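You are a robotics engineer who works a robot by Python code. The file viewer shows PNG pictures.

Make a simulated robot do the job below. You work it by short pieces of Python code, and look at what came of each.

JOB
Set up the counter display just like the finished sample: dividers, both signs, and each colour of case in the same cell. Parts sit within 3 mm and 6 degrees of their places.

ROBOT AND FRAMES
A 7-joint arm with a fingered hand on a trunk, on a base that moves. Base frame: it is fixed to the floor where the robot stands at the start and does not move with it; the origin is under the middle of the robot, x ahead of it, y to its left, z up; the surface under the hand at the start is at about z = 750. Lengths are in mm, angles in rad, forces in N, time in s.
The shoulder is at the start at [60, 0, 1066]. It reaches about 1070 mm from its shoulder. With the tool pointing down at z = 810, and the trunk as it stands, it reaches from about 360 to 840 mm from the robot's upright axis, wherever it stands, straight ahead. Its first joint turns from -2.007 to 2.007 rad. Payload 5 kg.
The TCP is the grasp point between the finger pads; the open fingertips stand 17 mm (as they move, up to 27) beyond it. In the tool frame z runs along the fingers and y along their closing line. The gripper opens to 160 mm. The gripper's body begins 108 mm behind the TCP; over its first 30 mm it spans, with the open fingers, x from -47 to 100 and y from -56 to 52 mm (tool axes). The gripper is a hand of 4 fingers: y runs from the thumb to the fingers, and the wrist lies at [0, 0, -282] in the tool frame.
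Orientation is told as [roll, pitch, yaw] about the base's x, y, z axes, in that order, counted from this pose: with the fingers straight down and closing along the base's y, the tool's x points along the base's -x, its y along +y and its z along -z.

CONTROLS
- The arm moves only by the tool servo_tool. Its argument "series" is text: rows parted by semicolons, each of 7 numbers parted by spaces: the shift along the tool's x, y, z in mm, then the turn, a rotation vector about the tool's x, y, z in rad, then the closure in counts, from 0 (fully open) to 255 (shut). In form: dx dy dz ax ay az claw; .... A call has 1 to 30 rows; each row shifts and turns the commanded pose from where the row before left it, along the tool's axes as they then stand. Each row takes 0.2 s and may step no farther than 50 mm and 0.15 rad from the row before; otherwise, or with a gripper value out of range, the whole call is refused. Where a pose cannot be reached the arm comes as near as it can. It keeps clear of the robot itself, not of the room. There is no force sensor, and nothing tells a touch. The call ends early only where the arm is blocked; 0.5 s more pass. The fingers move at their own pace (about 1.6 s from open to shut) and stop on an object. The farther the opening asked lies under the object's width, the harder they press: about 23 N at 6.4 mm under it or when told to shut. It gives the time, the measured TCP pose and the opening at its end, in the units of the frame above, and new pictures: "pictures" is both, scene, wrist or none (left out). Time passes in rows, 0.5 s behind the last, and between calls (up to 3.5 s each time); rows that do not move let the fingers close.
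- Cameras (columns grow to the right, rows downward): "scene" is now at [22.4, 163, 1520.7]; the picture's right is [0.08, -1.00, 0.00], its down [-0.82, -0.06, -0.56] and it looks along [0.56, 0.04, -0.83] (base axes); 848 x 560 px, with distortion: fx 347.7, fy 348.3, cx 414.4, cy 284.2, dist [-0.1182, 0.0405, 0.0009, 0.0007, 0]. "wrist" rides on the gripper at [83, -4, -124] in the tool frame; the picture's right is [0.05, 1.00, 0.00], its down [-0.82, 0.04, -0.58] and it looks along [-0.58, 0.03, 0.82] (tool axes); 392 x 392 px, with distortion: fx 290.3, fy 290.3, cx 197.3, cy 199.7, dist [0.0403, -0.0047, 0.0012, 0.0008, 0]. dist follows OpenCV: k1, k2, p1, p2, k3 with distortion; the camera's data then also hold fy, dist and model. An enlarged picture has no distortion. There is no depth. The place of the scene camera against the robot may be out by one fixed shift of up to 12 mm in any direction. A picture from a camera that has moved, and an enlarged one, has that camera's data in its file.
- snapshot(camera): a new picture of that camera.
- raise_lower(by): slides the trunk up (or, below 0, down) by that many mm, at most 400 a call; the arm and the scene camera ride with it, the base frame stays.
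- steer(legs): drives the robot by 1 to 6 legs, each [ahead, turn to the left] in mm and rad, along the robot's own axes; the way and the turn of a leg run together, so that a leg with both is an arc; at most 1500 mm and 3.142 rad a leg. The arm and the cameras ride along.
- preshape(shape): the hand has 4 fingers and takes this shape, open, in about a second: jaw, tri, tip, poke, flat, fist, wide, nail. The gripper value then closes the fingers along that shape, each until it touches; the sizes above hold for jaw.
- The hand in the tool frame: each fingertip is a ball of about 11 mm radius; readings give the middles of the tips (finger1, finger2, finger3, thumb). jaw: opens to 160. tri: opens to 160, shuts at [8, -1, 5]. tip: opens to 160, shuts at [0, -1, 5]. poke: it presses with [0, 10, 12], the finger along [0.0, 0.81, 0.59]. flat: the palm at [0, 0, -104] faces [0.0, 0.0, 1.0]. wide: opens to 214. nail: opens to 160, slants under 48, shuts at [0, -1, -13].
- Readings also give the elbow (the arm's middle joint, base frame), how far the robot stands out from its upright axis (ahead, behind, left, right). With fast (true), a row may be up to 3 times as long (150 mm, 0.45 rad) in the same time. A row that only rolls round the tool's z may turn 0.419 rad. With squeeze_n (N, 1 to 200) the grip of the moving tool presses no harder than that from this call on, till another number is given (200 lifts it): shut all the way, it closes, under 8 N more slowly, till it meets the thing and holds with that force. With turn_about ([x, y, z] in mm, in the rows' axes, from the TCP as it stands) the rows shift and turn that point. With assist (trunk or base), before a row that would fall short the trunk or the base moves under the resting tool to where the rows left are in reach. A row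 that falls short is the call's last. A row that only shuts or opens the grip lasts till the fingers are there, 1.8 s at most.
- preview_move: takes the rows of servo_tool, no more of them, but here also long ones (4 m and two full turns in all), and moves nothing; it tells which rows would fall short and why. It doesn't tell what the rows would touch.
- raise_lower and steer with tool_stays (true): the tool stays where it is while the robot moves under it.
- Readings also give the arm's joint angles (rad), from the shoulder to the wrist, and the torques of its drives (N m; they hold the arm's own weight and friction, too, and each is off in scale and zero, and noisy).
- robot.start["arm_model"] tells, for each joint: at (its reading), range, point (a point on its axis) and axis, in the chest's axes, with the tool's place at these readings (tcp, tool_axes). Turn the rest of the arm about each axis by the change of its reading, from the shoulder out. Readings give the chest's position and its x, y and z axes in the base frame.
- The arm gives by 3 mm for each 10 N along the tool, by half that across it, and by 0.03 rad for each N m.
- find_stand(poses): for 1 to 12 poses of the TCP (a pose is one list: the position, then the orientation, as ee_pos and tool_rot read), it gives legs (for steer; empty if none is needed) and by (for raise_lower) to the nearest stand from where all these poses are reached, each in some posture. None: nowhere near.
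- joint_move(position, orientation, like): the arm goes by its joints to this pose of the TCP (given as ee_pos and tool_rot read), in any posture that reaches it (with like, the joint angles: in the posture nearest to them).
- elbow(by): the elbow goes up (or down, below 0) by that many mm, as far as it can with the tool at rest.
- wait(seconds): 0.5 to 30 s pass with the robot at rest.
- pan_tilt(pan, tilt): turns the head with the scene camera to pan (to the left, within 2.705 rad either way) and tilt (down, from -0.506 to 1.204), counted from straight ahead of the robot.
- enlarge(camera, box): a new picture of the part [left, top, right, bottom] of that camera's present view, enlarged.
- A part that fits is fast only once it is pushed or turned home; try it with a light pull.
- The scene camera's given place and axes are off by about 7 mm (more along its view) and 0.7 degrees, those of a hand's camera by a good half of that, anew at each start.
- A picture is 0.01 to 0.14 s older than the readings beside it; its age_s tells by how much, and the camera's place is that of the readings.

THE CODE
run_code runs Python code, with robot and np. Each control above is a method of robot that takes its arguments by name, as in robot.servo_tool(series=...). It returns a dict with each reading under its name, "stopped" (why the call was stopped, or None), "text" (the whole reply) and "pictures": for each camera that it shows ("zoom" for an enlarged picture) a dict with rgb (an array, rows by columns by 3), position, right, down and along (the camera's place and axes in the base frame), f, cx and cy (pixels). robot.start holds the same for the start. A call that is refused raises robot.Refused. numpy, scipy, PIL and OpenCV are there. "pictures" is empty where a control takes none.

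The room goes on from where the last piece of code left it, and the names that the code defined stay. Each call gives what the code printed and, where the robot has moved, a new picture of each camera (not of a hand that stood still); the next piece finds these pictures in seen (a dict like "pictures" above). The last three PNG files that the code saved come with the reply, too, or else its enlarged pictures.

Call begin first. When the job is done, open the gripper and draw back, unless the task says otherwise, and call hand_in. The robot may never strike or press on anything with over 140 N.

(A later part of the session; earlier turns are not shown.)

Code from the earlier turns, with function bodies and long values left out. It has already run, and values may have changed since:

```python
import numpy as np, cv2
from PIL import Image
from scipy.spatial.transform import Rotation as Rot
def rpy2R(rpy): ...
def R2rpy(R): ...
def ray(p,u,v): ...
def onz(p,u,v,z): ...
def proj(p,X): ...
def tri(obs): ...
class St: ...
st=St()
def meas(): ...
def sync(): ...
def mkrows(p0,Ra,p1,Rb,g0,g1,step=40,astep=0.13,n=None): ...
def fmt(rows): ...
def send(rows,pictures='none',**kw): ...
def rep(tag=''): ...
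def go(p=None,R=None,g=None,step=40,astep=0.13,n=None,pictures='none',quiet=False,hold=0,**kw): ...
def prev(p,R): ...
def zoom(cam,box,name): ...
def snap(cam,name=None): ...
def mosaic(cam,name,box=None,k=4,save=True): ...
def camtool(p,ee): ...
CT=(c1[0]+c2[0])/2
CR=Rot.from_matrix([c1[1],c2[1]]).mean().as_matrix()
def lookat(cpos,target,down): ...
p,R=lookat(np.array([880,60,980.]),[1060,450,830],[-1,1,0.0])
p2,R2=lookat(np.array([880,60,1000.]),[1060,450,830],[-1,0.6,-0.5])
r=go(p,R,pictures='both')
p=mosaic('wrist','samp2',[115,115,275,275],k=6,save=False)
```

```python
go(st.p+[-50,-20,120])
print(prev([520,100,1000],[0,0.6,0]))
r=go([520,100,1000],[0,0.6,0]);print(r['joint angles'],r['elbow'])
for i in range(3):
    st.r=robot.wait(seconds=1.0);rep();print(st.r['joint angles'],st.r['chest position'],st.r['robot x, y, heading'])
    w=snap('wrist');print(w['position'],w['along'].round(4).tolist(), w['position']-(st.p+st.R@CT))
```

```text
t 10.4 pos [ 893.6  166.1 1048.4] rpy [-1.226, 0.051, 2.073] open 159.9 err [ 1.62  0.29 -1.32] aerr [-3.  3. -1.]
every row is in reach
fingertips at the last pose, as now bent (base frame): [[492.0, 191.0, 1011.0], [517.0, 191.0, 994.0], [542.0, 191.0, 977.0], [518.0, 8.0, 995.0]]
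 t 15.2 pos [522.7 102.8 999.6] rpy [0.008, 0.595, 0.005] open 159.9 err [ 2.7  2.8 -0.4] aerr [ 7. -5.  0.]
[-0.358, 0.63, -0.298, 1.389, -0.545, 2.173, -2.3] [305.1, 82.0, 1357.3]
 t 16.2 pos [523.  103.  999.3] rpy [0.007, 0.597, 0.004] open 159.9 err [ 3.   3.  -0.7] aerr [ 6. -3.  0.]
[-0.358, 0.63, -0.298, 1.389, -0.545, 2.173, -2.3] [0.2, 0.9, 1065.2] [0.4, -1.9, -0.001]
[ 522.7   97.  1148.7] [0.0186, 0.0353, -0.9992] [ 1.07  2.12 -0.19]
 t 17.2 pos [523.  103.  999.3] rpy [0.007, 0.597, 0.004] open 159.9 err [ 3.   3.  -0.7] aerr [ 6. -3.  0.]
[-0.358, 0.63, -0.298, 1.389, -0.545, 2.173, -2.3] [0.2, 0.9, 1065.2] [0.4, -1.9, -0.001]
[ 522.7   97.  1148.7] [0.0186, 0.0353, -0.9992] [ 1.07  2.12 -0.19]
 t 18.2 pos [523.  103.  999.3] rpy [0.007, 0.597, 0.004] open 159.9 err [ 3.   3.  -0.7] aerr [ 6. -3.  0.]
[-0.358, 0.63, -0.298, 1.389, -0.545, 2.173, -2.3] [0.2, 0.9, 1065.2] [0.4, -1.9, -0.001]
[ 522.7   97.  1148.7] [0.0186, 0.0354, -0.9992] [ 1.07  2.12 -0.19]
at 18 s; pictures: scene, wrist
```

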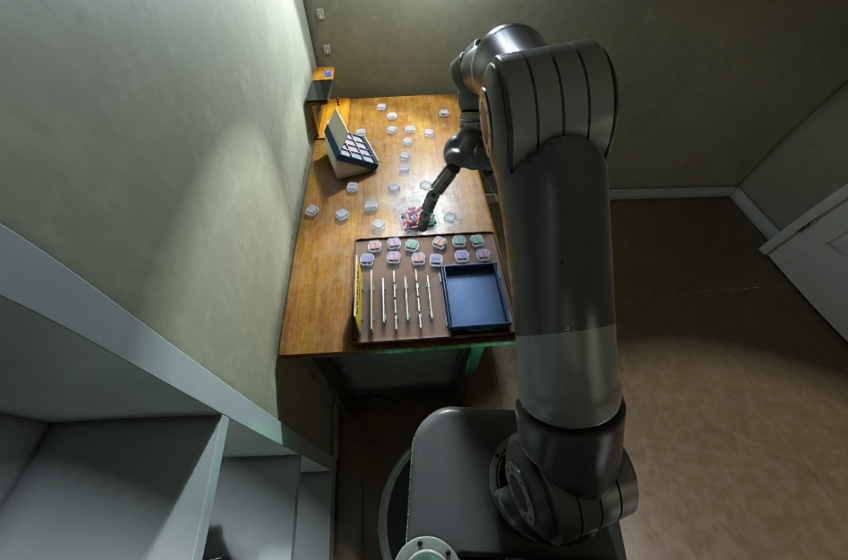

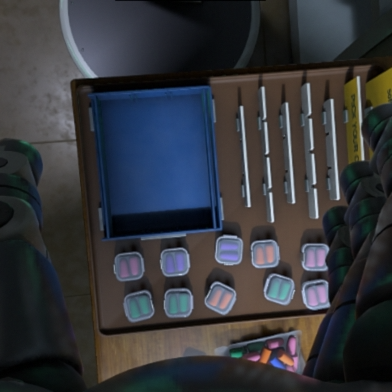

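```python
def cpose():
    w=snap('wrist'); Rc=np.array([w['right'],w['down'],w['along']]).T
    R=Rot.from_matrix(Rc@CR.T).as_matrix(); return np.array(w['position'])-R@CT,R
go([500,100,950],[0,0,0])
for ax in range(3):
    for s in [2,2,2,-2,-2,-2,-2,2]:
        d=np.zeros(3);d[ax]=s
        go(st.p+d,quiet=True);p,R=meas();pc,Rc=cpose()
        print(ax,s,'ee',p-st.p,'cam',pc-st.p,(Rot.from_matrix(R@st.R.T).as_rotvec()*1000).round(0),(Rot.from_matrix(Rc@st.R.T).as_rotvec()*1000).round(1))
```

```text
t 19.7 pos [502.1 100.1 946.7] rpy [0.005, 0.005, -0.005] open 159.9 err [ 2.1  0.1 -3.3] aerr [ 5.  5. -5.]
0 2 ee [ 1.5  0.8 -3.9] cam [ 1.52  1.33 -3.33] [ 5.  5. -3.] [ 4.2  1.8 -2.6]
0 2 ee [ 0.5  0.8 -3.9] cam [-0.03  0.38 -2.57] [ 5.  5. -3.] [ 2.4  4.6 -1.8]
0 2 ee [ 0.7  0.6 -4. ] cam [-0.33 -0.28 -1.7 ] [ 5.  5. -3.] [ 2.2  3.7 -0.9]
0 -2 ee [-0.5  0.3 -3. ] cam [-1.45  0.52 -2.57] [ 5.  5. -3.] [ 3.5  4.7 -1.6]
0 -2 ee [ 0.7  0.9 -1.7] cam [-0.58  0.61 -0.56] [ 5.  3. -3.] [ 3.7  3.3 -2.1]
0 -2 ee [-0.2  0.6 -2.8] cam [-1.46  1.27 -1.55] [ 5.  5. -3.] [ 2.6  5.6 -2.1]
0 -2 ee [ 0.6 -0.9 -3.1] cam [-0.85  1.25 -2.52] [ 5.  5. -3.] [ 3.9  4.1 -4.4]
0 2 ee [ 0.9  0.7 -2.9] cam [-0.2   0.75 -2.14] [ 5. -4. -3.] [ 4.4 -2.9 -1.5]
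1 2 ee [ 0.1  1.5 -2.4] cam [ 0.34  1.09 -0.47] [ 5. -4. -3.] [ 4.4 -4.9 -0.9]
1 2 ee [-0.4  1.2 -2.7] cam [-0.04  0.56 -2.06] [ 5. -4. -3.] [ 4.1 -5.  -3.3]
1 2 ee [ 0.2  0.2 -3.8] cam [-0.6   0.91 -2.81] [ 5. -4. -3.] [ 2.7 -4.5 -1.7]
1 -2 ee [-0.3  0.7 -1.8] cam [-0.44  1.73 -0.96] [ 5. -4. -3.] [ 4.8 -5.  -2.3]
1 -2 ee [ 0.4  2.1 -2.1] cam [ 0.23  2.07 -0.55] [ 5. -4. -3.] [ 4.7 -3.9 -2.7]
1 -2 ee [-0.8 -0.1 -1.9] cam [-1.53 -0.01 -0.91] [ 5. -4. -3.] [ 5.4 -4.4 -1.2]
1 -2 ee [-0.1 -0.7 -1.5] cam [-0.7   0.24  0.56] [ 5. -4. -3.] [ 3.7 -5.4 -1.6]
1 2 ee [ 1.1  1.3 -2.8] cam [-0.37  1.09 -0.76] [ 5. -4. -3.] [ 2.1 -4.  -2.4]
2 2 ee [-1.2  0.1 -2.4] cam [-2.42 -0.54 -0.41] [ 5. -4. -3.] [ 4.2 -4.4 -1.1]
2 2 ee [ 1.6  0.8 -1.8] cam [ 0.6   1.68 -0.97] [ 5. -4. -3.] [ 4.4 -3.8 -1. ]
2 2 ee [ 2.   0.1 -1.5] cam [-0.14  1.67  0.38] [ 5. -4. -3.] [ 5.4 -4.2 -1.5]
2 -2 ee [ 1.7  1.3 -3.1] cam [ 0.33  1.25 -1.69] [ 5. -4. -3.] [ 3.  -4.8 -3. ]
2 -2 ee [ 0.8  1.  -2.3] cam [-0.17  1.79 -1.54] [ 5. -4. -3.] [ 5.5 -4.  -1.5]
2 -2 ee [ 1.6  0.4 -2.1] cam [-0.08  1.94 -1.75] [ 5. -4. -3.] [ 4.4 -6.3 -2.8]
2 -2 ee [ 0.6  1.  -2.8] cam [ 0.15  1.64 -1.63] [ 5. -4. -3.] [ 4.  -4.2 -0.9]
2 2 ee [ 0.7  1.5 -1.8] cam [-0.38  0.5  -2.1 ] [ 5. -4. -3.] [ 2.7 -4.7 -3.2]
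at 32 s; pictures: scene, wrist
```

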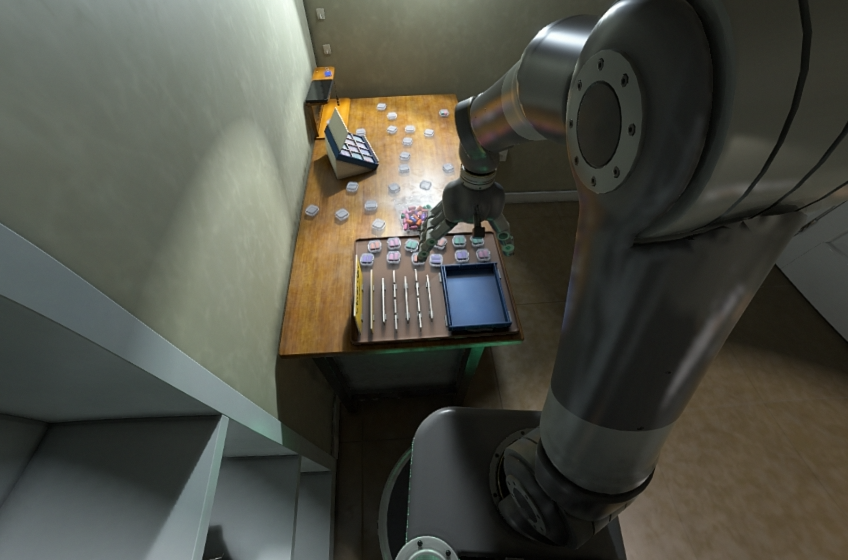

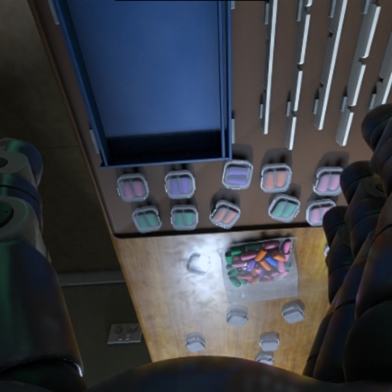

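```python
go([480,200,1100],[0,0,0])
r=robot.preshape(shape='tip');st.r=r;st.g=0;print(r['opening'],r['fingertips'])
for g in (100,180,210,230,245,255):
    r=go(g=g,quiet=True);print(g,r['opening'],r['fingertips'])
r=go(g=225,quiet=True,pictures='both')
u,v=proj(r['pictures']['scene'],st.p+[0,0,50])[0]
zoom('scene',[u-90,v-60,u+90,v+60],'a')
```

```text
t 33.9 pos [ 480.7  198.5 1101.1] rpy [0.005, -0.006, -0.003] open 159.9 err [ 0.7 -1.5  1.1] aerr [ 5. -6. -3.]
159.9 [[29.6, 121.4, -12.6], [0.1, 90.0, 6.2], [-30.5, 121.0, -11.6], [-0.4, -93.5, 4.3]]
100 97.9 [[29.8, 123.8, -13.7], [-0.8, 58.6, 6.2], [-29.6, 123.8, -15.0], [-0.6, -63.3, 4.3]]
180 45.5 [[30.1, 121.9, -11.6], [-0.1, 33.1, 7.8], [-29.9, 124.6, -14.8], [0.1, -35.1, 3.4]]
210 27.3 [[30.0, 124.1, -13.9], [0.0, 25.2, 6.0], [-29.7, 124.1, -14.5], [0.5, -27.9, 3.6]]
230 16.2 [[29.3, 121.7, -11.2], [-0.1, 18.3, 5.8], [-29.7, 124.0, -13.7], [-0.1, -20.2, 3.4]]
245 7.0 [[29.7, 122.9, -12.9], [-0.3, 8.7, 4.3], [-29.9, 119.3, -9.5], [-0.6, -13.6, 3.1]]
255 0.3 [[30.1, 119.7, -11.5], [0.4, 6.4, 5.7], [-29.9, 119.3, -9.5], [0.0, -9.9, 3.8]]
at 43 s; pictures: scene, wrist, a.png
```

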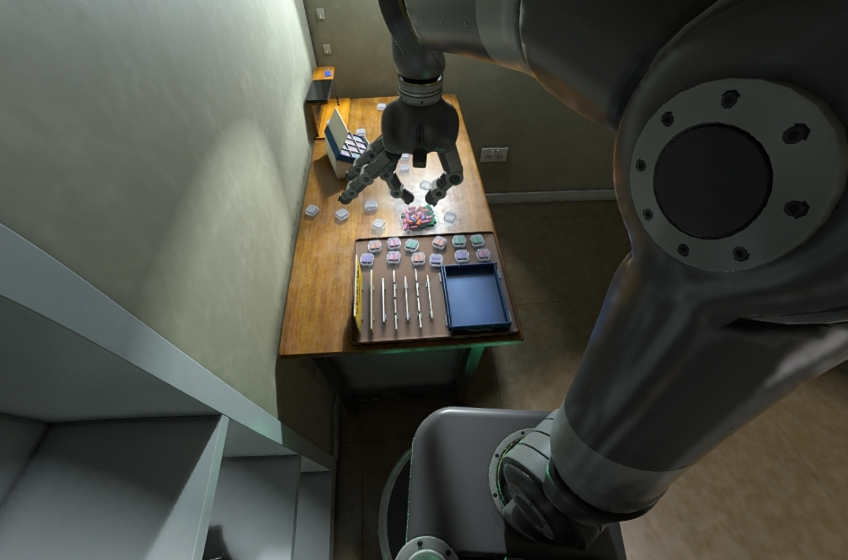

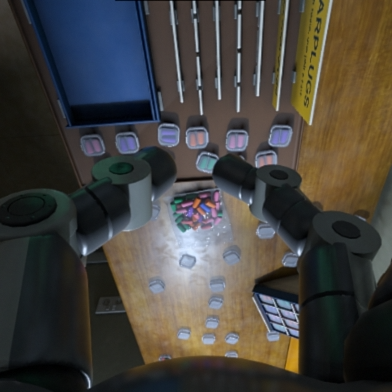

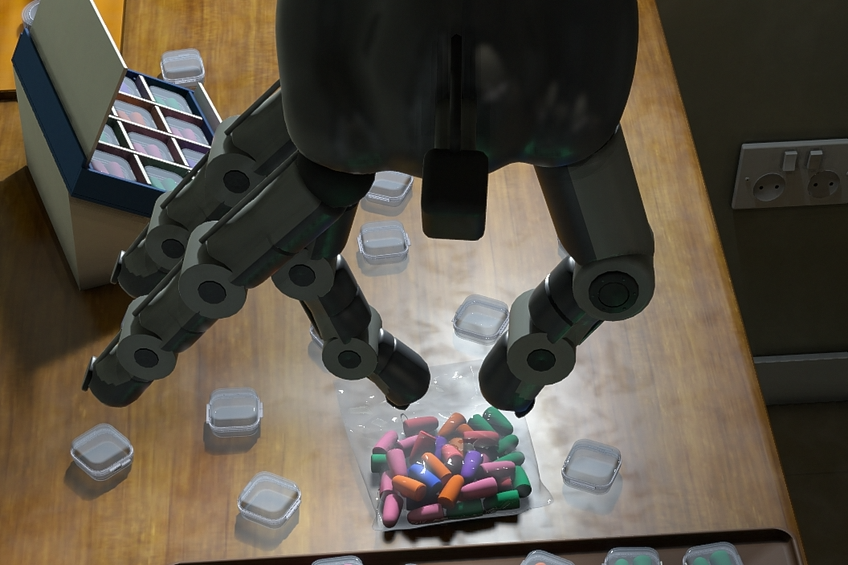

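```python
go([430,230,1130],[0,0.74,0])
def prof(name):
    s=snap('scene');u,v=proj(s,st.p+st.R@np.array([0,10,-40.]))[0]
    return zoom('scene',[u-90,v-60,u+90,v+60],name)
r=go(g=240,quiet=True);print('tip',r['opening'],r['fingertips']);prof('a')
r=robot.preshape(shape='nail');st.r=r;st.g=0;print(r['opening'],r['fingertips'])
for g in (150,180,200,220,255,240):
    r=go(g=g,quiet=True);print(g,r['opening'],r['fingertips'])
prof('b')
r=robot.preshape(shape='jaw');st.r=r;st.g=0;print(r['opening'],r['fingertips'])
for g in (150,180,200,220,255,240):
    r=go(g=g,quiet=True);print(g,r['opening'],r['fingertips'])
prof('c')
```

```text
t 45.1 pos [ 431.   229.  1129.7] rpy [0.003, 0.739, 0.004] open 18.3 err [ 1.  -1.  -0.3] aerr [ 2. -1.  2.]
tip 10.0 [[29.4, 121.1, -11.0], [-0.3, 14.0, 5.3], [-29.8, 124.8, -15.4], [0.8, -17.4, 4.4]]
159.6 [[29.5, 120.5, -10.4], [-0.7, 88.9, 7.8], [-29.9, 124.9, -15.3], [0.1, -87.0, 6.2]]
150 66.2 [[30.4, 124.2, -13.4], [0.1, 40.0, 1.6], [-29.4, 123.2, -13.7], [0.3, -44.0, 0.5]]
180 48.3 [[29.7, 121.6, -12.8], [-0.2, 33.9, -11.6], [-30.3, 122.6, -12.7], [0.4, -36.1, -13.4]]
200 34.2 [[30.2, 124.6, -15.1], [-0.3, 27.0, -12.1], [-30.0, 120.9, -11.0], [0.6, -30.2, -12.9]]
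220 19.8 [[29.6, 121.4, -10.9], [-0.4, 20.9, -12.6], [-29.7, 122.4, -13.1], [-0.1, -22.5, -14.2]]
255 0.1 [[30.7, 121.6, -11.4], [0.5, 6.4, -11.6], [-29.6, 122.2, -12.3], [0.0, -12.7, -13.4]]
240 9.0 [[30.2, 117.6, -7.9], [1.0, 15.0, -10.7], [-30.0, 125.2, -15.2], [0.2, -17.2, -13.4]]
159.9 [[29.9, 91.5, 6.2], [0.1, 89.4, 6.7], [-30.3, 92.4, 5.8], [0.2, -89.8, 4.9]]
150 62.8 [[30.2, 41.7, 6.3], [0.2, 42.4, 6.5], [-30.2, 41.9, 6.6], [-0.8, -43.9, 4.0]]
180 45.4 [[29.9, 33.3, 6.7], [0.1, 34.7, 6.9], [-29.6, 32.4, 6.9], [-0.7, -35.1, 4.4]]
200 34.4 [[29.7, 28.6, 6.3], [-0.3, 27.5, 6.0], [-30.0, 28.1, 7.3], [-0.2, -29.1, 3.7]]
220 23.0 [[29.7, 20.2, 5.8], [-0.3, 20.9, 5.6], [-30.2, 19.6, 6.5], [0.3, -22.0, 3.0]]
255 0.0 [[30.0, 5.6, 6.0], [0.1, 9.8, 6.9], [-29.7, 5.0, 6.1], [-0.6, -10.5, 3.8]]
240 9.2 [[29.9, 14.8, 5.2], [0.3, 15.3, 5.7], [-29.6, 15.3, 6.3], [-0.3, -17.0, 3.9]]
at 65 s; pictures: scene, wrist, a.png, b.png, c.png
```

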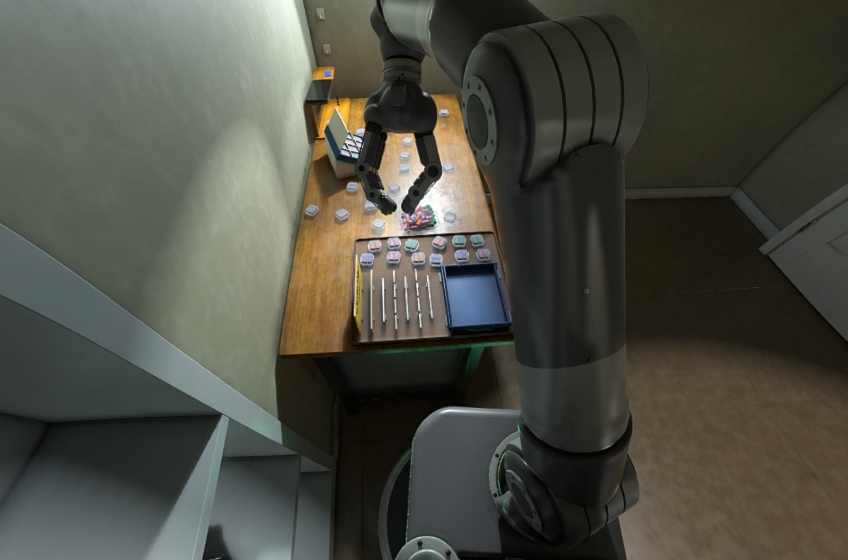

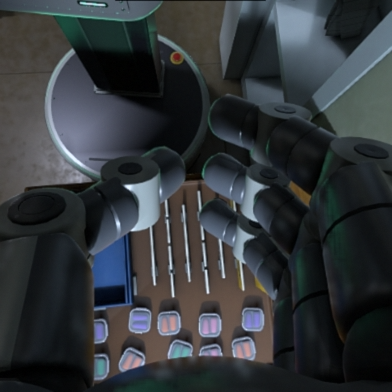

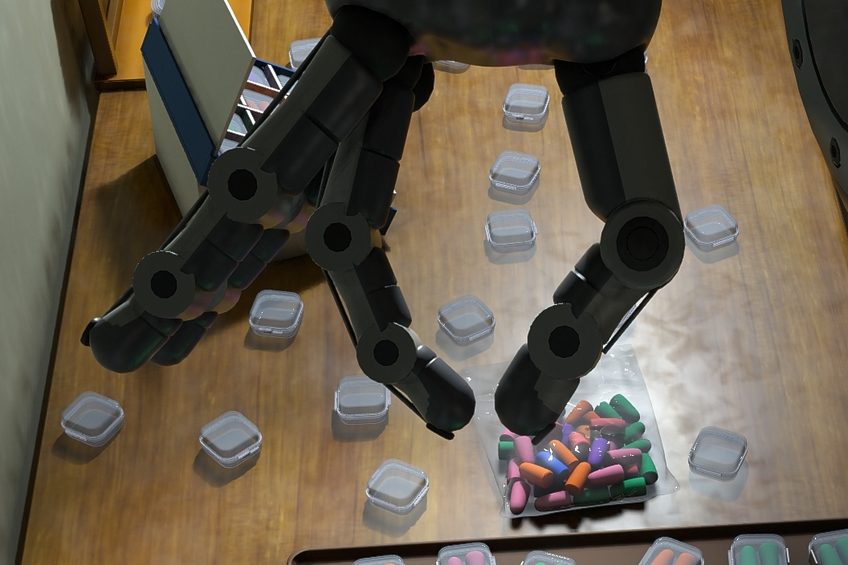

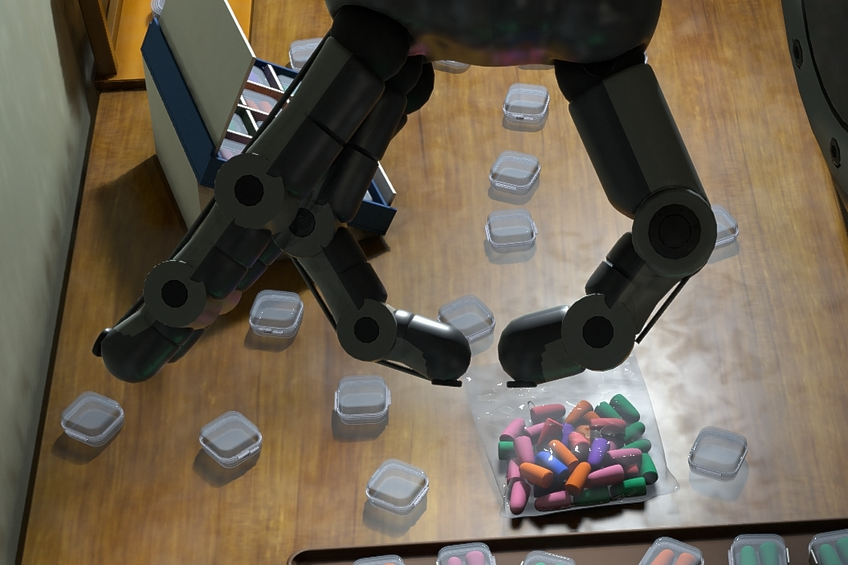

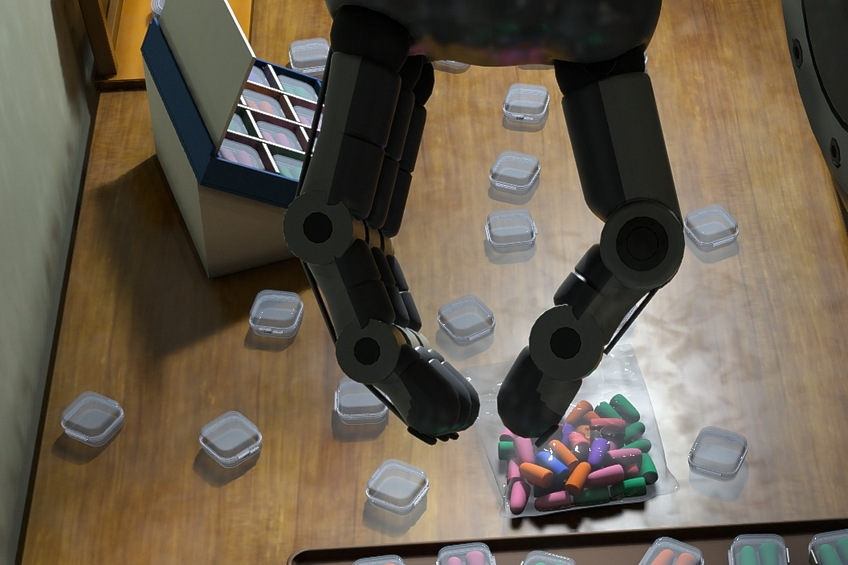

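```python
r=robot.preshape(shape='wide');st.r=r;st.g=0
def view(name,tgt,dist,rpy,k=4,box=None,save=True):
    R=rpy2R(rpy);a=R@CR[:,2];c=np.array(tgt,float)-a*dist;p=c-R@CT
    go(p,R);print(st.r['joint angles'])
    return mosaic('wrist',name,box,k,save)
view('v1',[495,60,760],290,[0,0.6,0],k=4,box=[0,0,392,350])
```

```text
t 68.2 pos [488.2  56.6 900. ] rpy [0.004, 0.6, 0.0] open 213.2 err [-1.13  0.17 -0.95] aerr [ 3. -0. -2.]
[-0.4, 0.677, -0.421, 1.623, -0.319, 1.824, -2.257]
at 68 s; pictures: scene, wrist, v1.png
```

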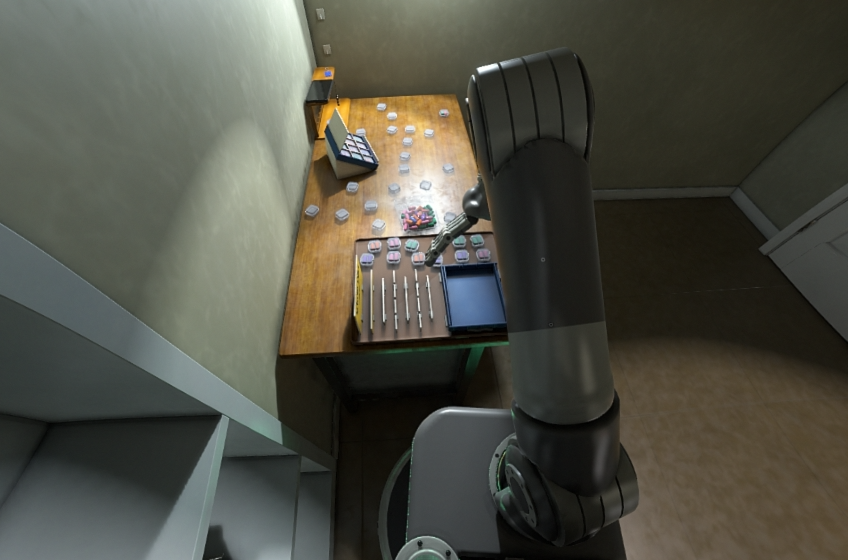

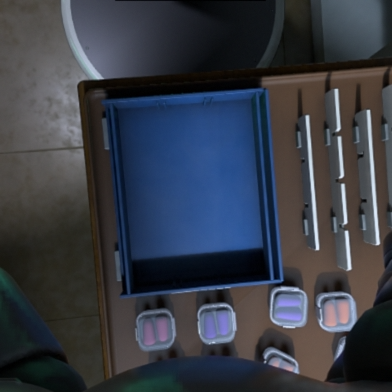

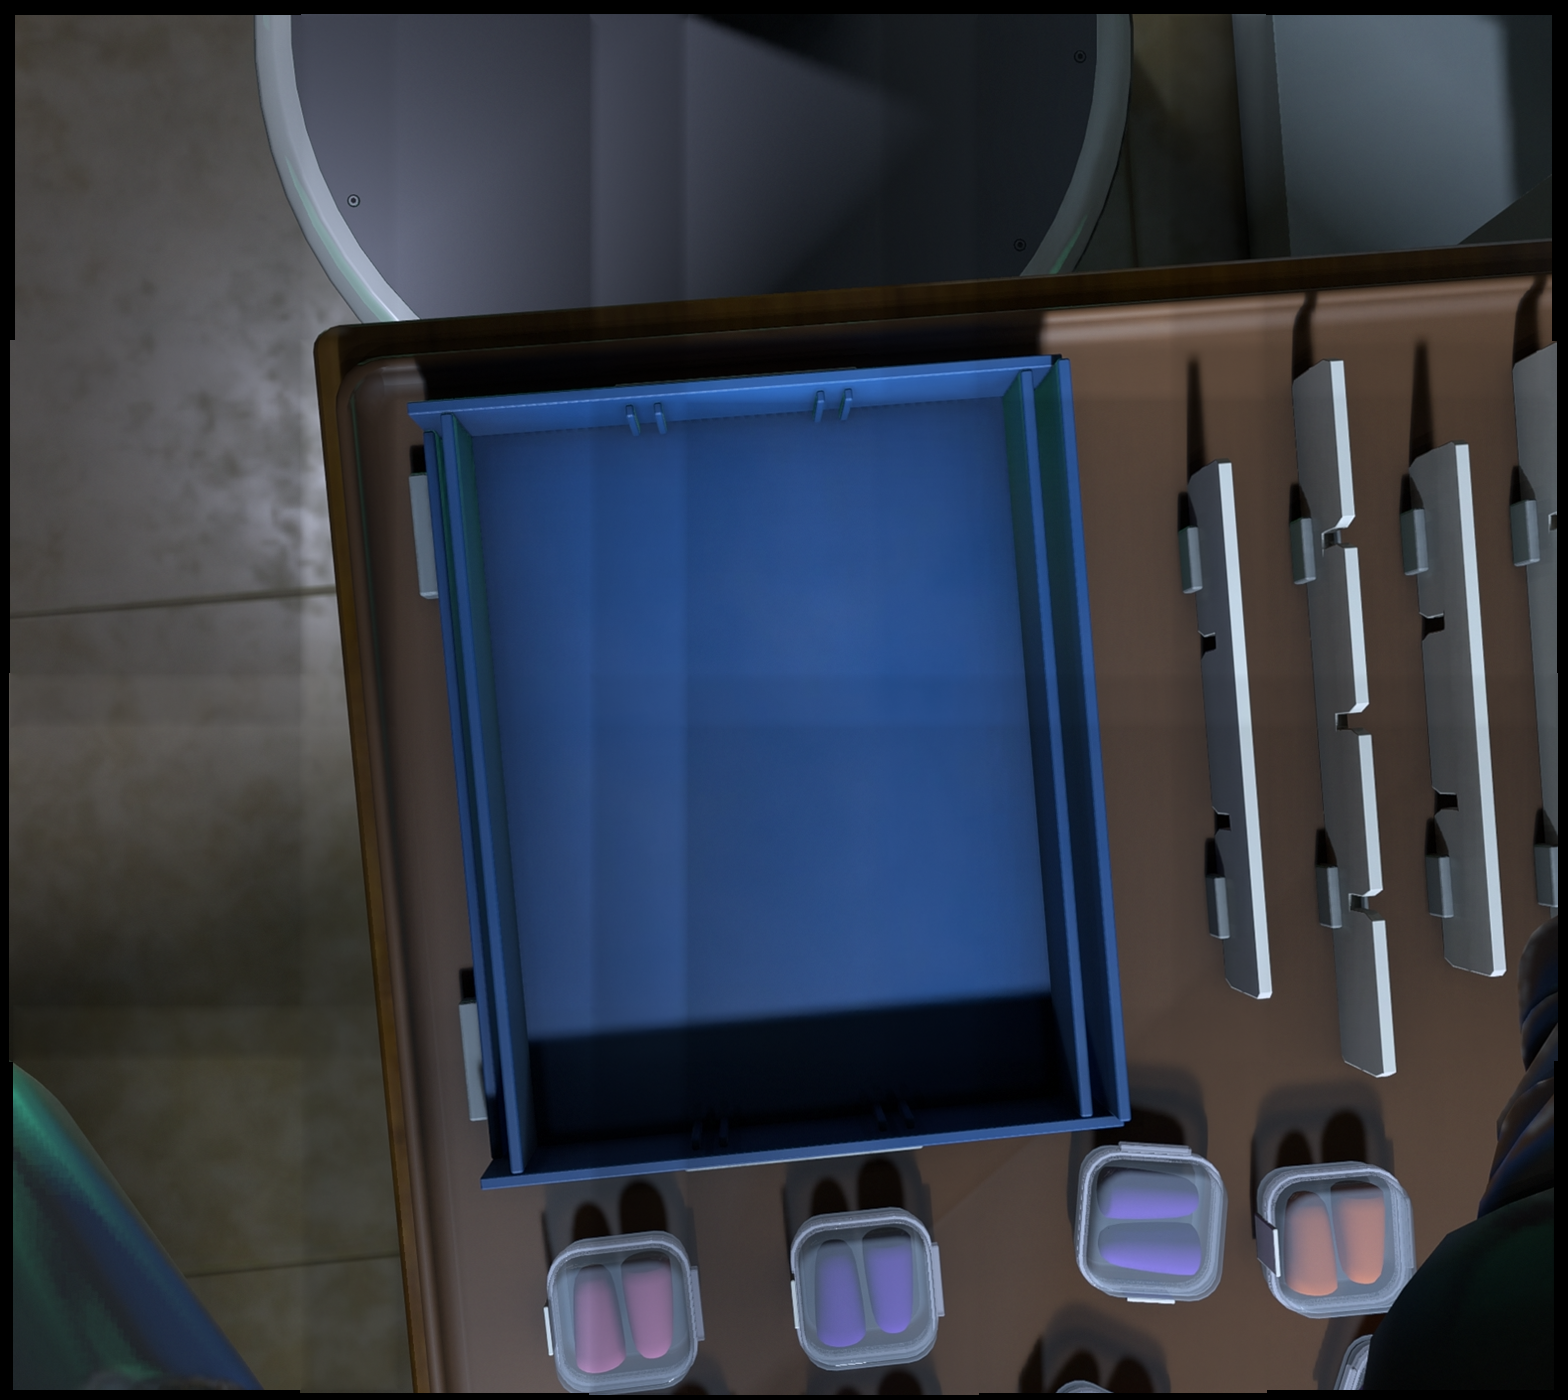

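```python
go(st.p+[0,0,60])
view('v2',[490,220,760],340,[0,0.6,0],k=4,box=[0,40,392,360])
go(st.p+[0,-60,20])
view('v3',[480,150,760],330,[0,0.0,np.pi/2-2*np.pi*0+0],k=4,box=[0,40,392,360]) if False else None
print(prev([480,50,930],[0,0,1.2]))
print(prev([480,50,930],[0,0,-np.pi/2]))
```

```text
t 69.1 pos [488.4  57.3 958.2] rpy [0.003, 0.596, 0.001] open 213.2 err [-0.93  0.87 -2.75] aerr [ 2. -4. -1.]
 t 70.3 pos [486.4 216.8 951. ] rpy [-0.001, 0.601, -0.001] open 213.2 err [2.77 1.87 0.08] aerr [-1.  1. -0.]
[-0.588, 0.677, -0.344, 1.454, -0.319, 2.018, -2.073]
 t 71.1 pos [484.9 155.7 970.6] rpy [0.005, 0.596, 0.002] open 213.2 err [ 1.27  0.77 -0.32] aerr [ 4. -4. -1.]
every row is in reach
fingertips at the last pose, as now bent (base frame): [[359.0, 66.0, 940.0], [371.0, 93.0, 939.0], [381.0, 121.0, 940.0], [592.0, 7.0, 944.0]]
every row is in reach
fingertips at the last pose, as now bent (base frame): [[599.0, 81.0, 940.0], [597.0, 51.0, 939.0], [598.0, 21.0, 939.0], [360.0, 51.0, 944.0]]
at 71 s; pictures: scene, wrist, v2.png
```

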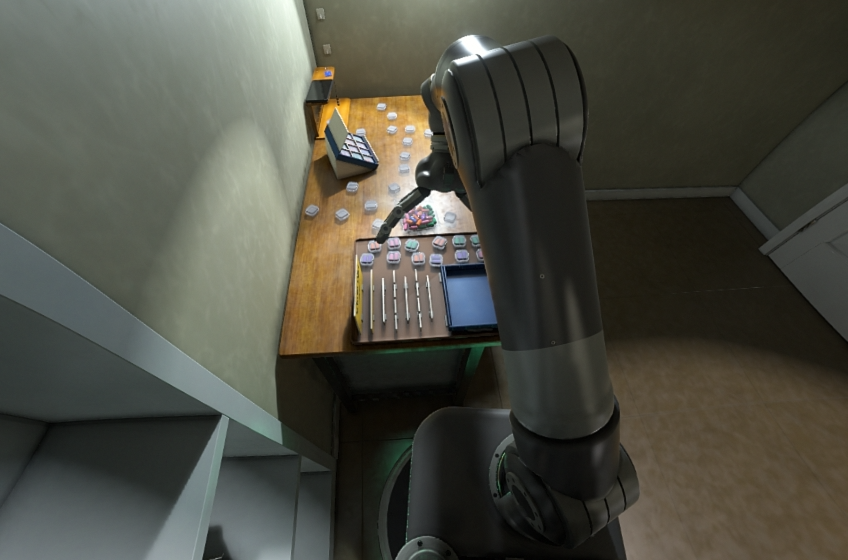

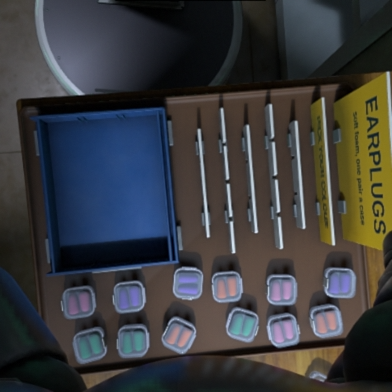

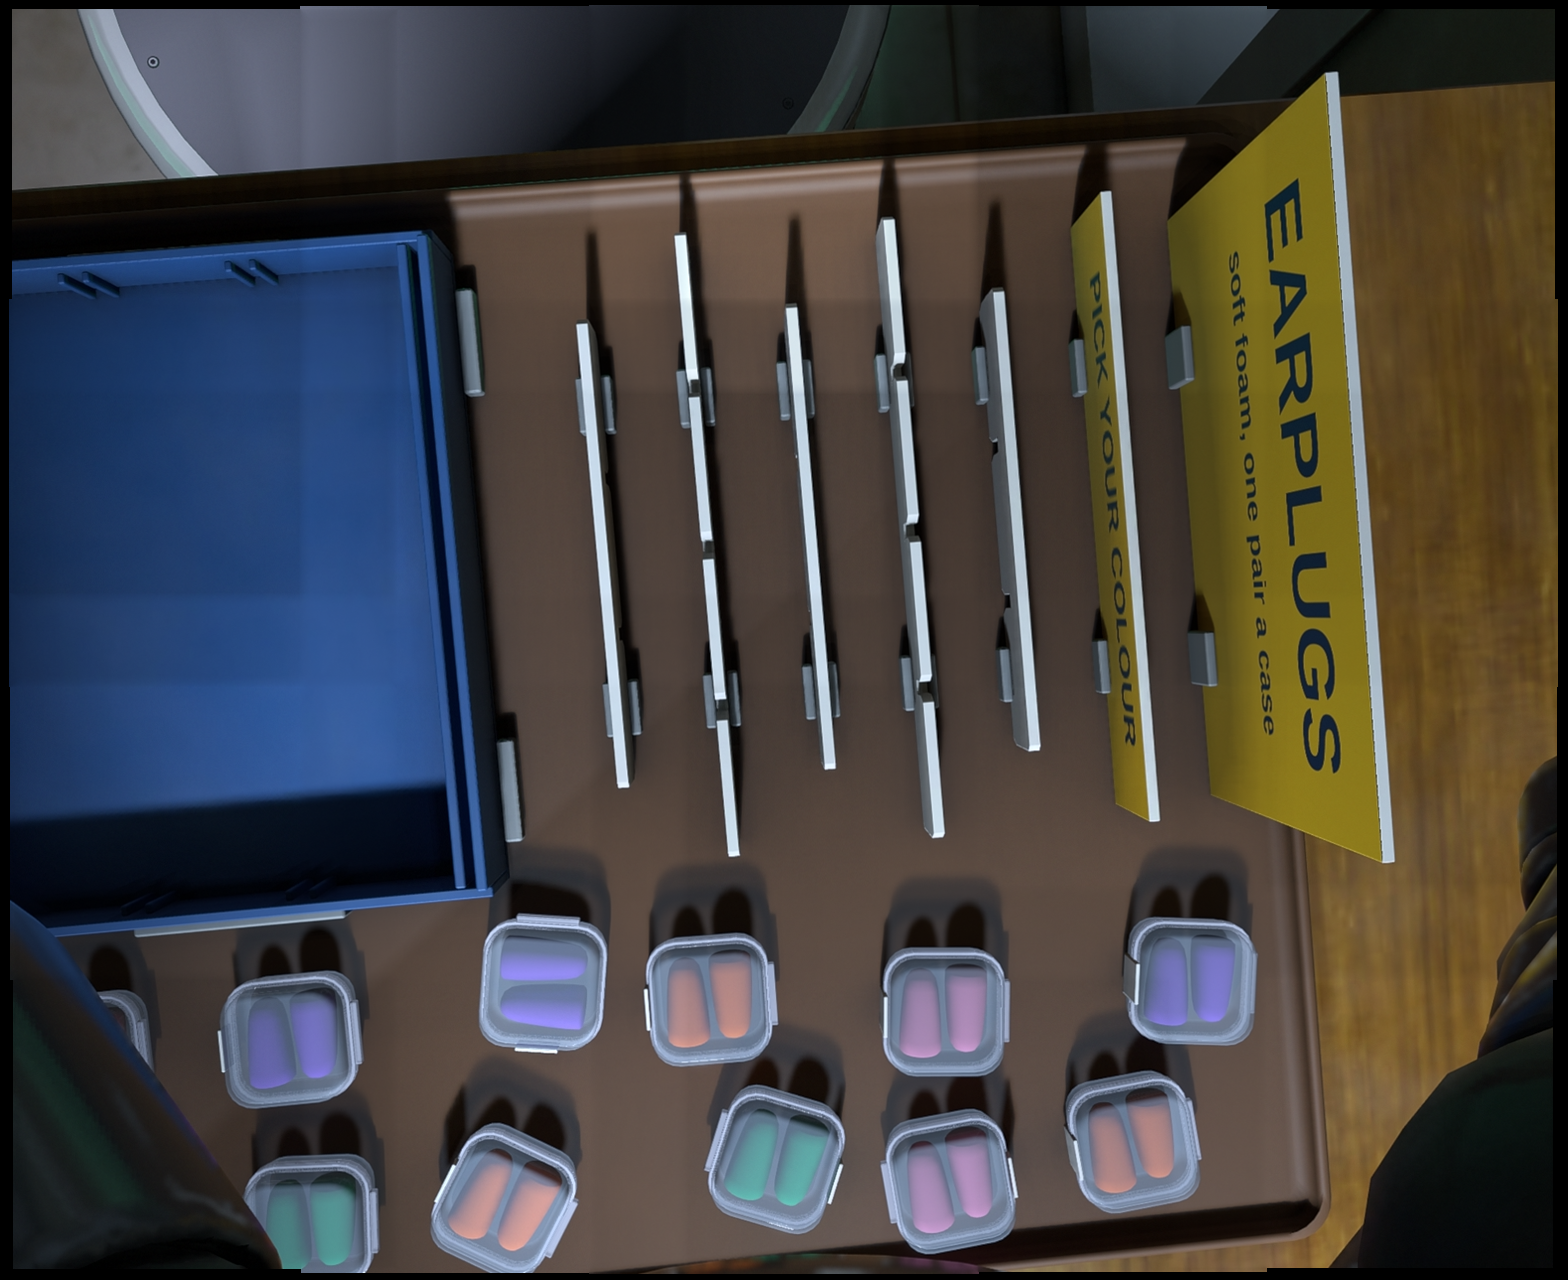

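```python
go([480,90,960],[0,0,0.6])
view('v3',[480,150,765],370,[0,0.0,1.3],k=4,box=[0,20,392,350]);print(st.r['elbow'])
```

```text
t 72.9 pos [480.4  90.3 957.5] rpy [0.002, -0.003, 0.598] open 213.2 err [ 0.4  0.3 -2.5] aerr [ 3. -1. -2.]
 t 78.4 pos [452.5  23.2 941.9] rpy [-0.001, -0.005, 1.302] open 213.2 err [ 1.61  0.38 -1.59] aerr [ 5. -2.  2.]
[1.26, 0.553, 1.566, 2.206, -0.988, 1.218, -2.532]
[158.5, -183.1, 1399.0]
at 78 s; pictures: scene, wrist, v3.png
```

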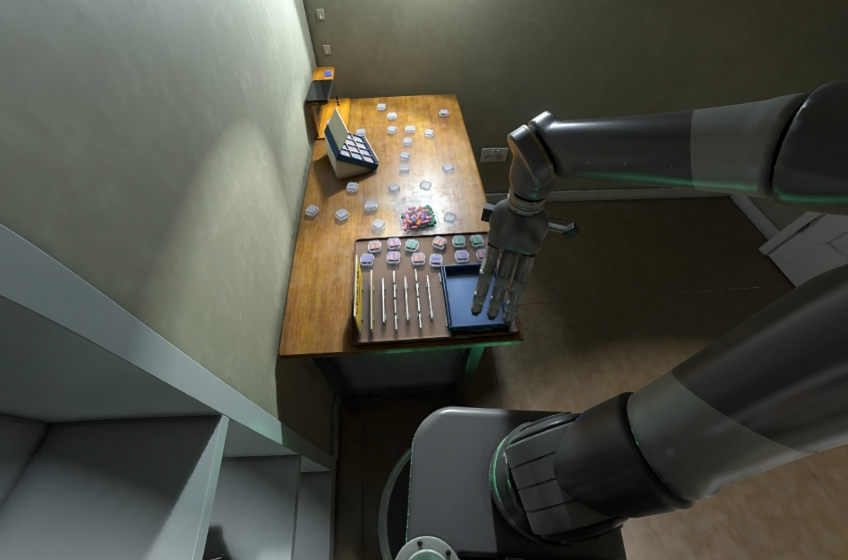

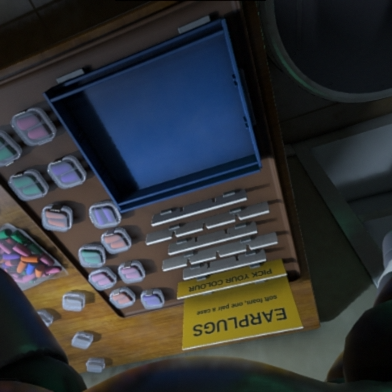

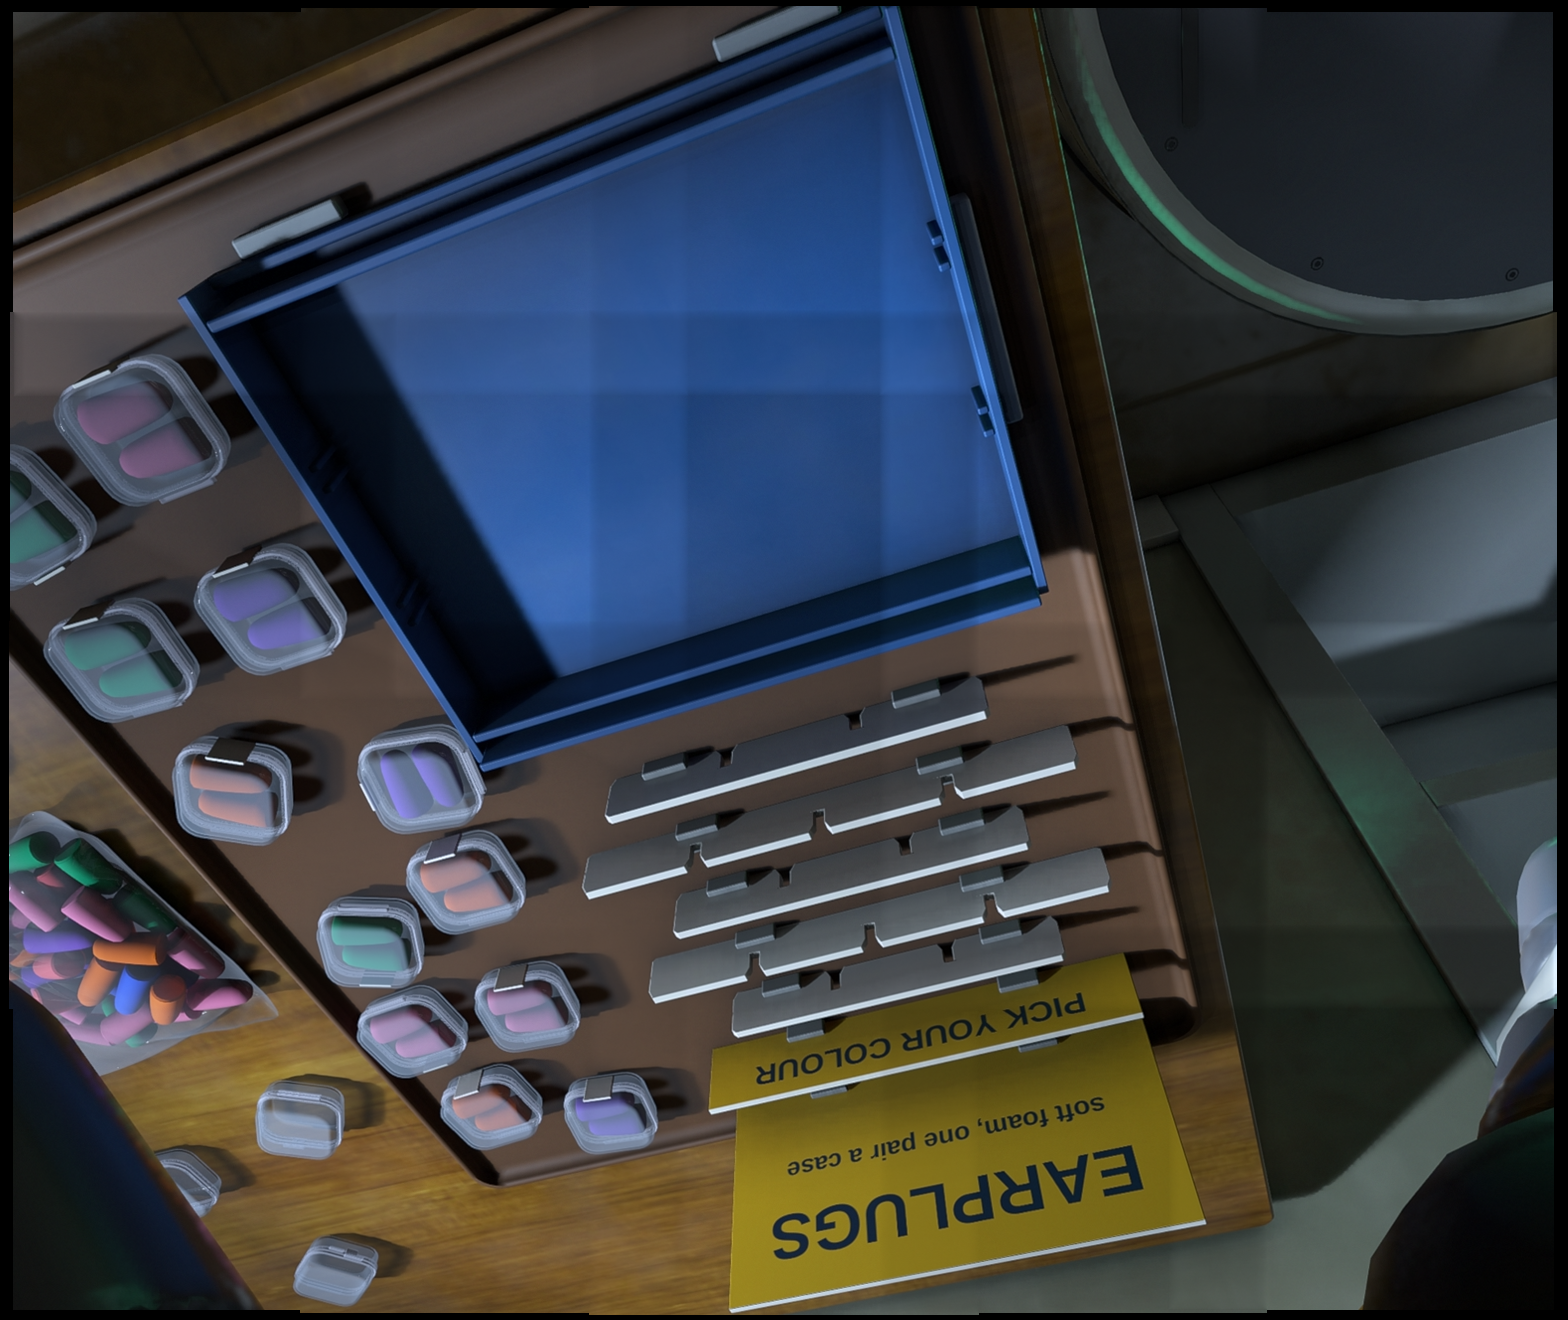

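```python
go([480,90,980],[0,0,0])
go([480,120,980],[0,0,-np.pi/2])
view('v4',[500,70,765],370,[0,0.1,-np.pi/2],k=4,box=[0,20,392,350]);print(st.r['elbow'])
```

```text
t 80.9 pos [481.2  90.  978. ] rpy [0.001, 0.005, -0.001] open 213.2 err [ 1.2  0.  -2. ] aerr [ 1.  5. -1.]
 t 84.0 pos [480.3 120.5 978.4] rpy [0.0, 0.002, -1.578] open 213.2 err [ 0.3  0.5 -1.6] aerr [ 2. -0. -7.]
 t 84.9 pos [492.5 183.5 954.1] rpy [0.002, 0.101, -1.572] open 213.2 err [-1.53  1.64 -1.51] aerr [ 1. -2. -1.]
[0.49, 0.333, 0.965, 2.002, -0.52, 1.068, 0.293]
[205.2, -40.4, 1425.5]
at 85 s; pictures: scene, wrist, v4.png
```

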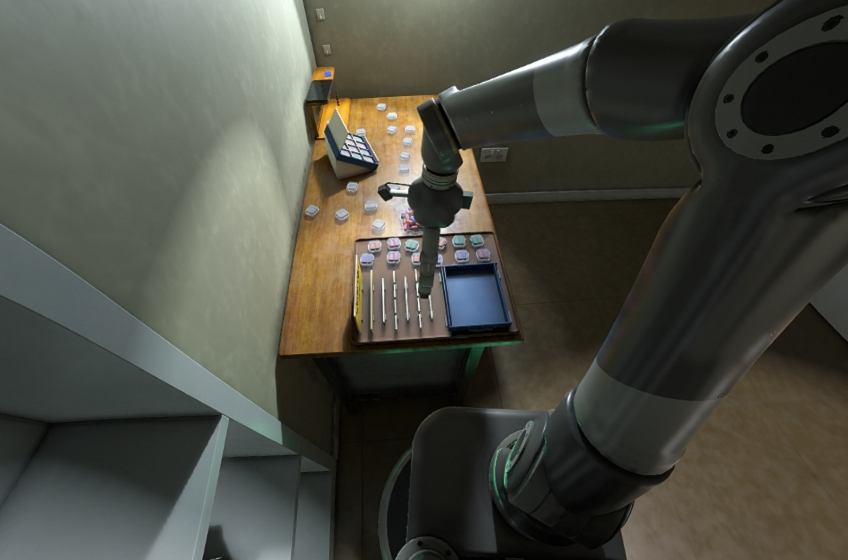

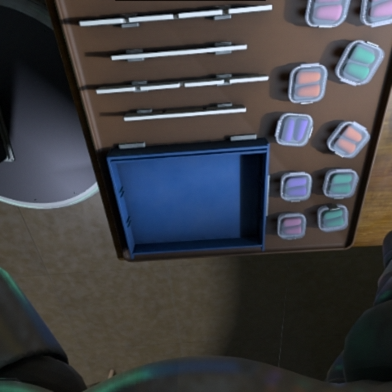

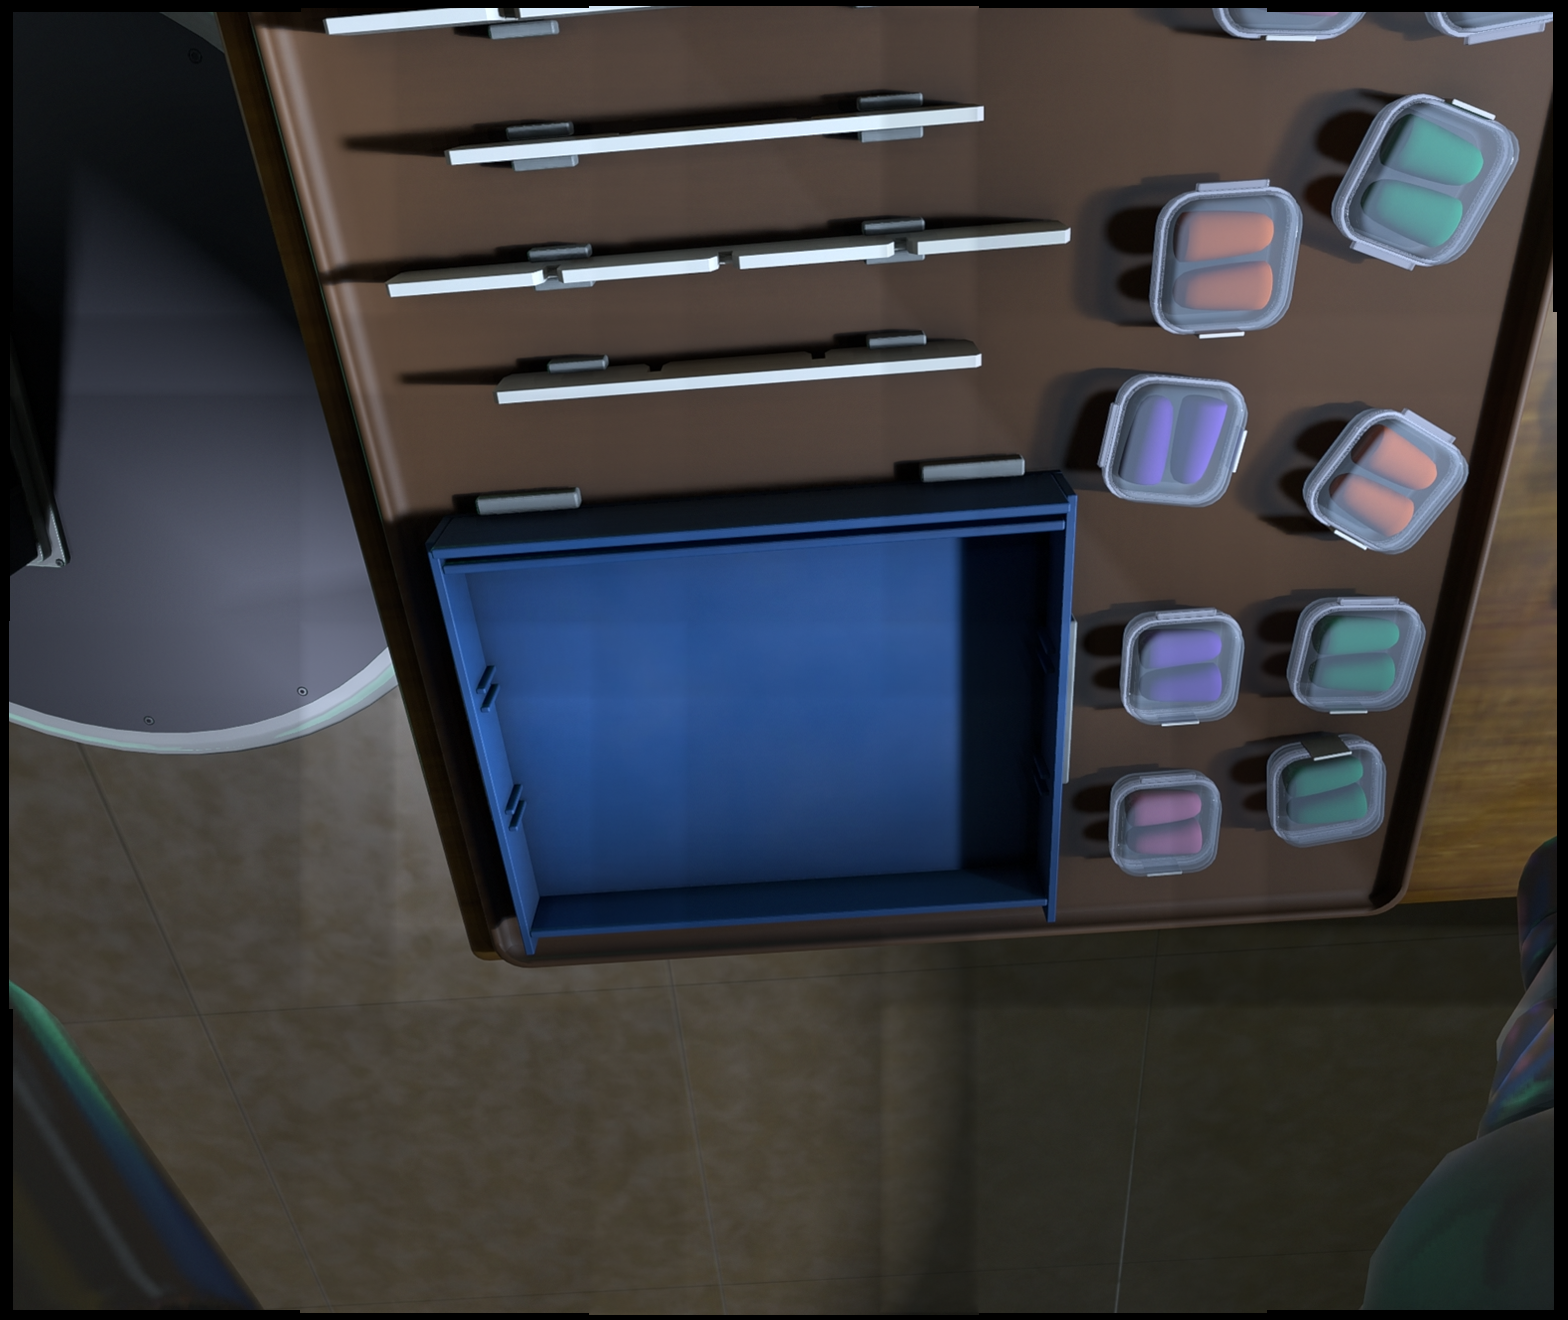

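```python
go([540,150,990],[0,0,-np.pi/2-0.8])
view('v5',[500,170,765],370,[0,0.25,-np.pi+0.001],k=4,box=[0,20,392,350]);print(st.r['elbow'])
```

```text
t 86.7 pos [540.6 151.8 989.6] rpy [-0.004, 0.006, -2.369] open 213.2 err [ 0.6  1.8 -0.4] aerr [ 7. -2.  2.]
 t 88.6 pos [583.5 175.2 969.1] rpy [0.0, 0.252, 3.137] open 213.2 err [ 1.38 -0.85 -1.09] aerr [-0. -2. -6.]
[0.119, 0.298, 0.567, 1.906, -0.611, 0.909, 1.986]
[209.0, 4.6, 1425.3]
at 89 s; pictures: scene, wrist, v5.png
```

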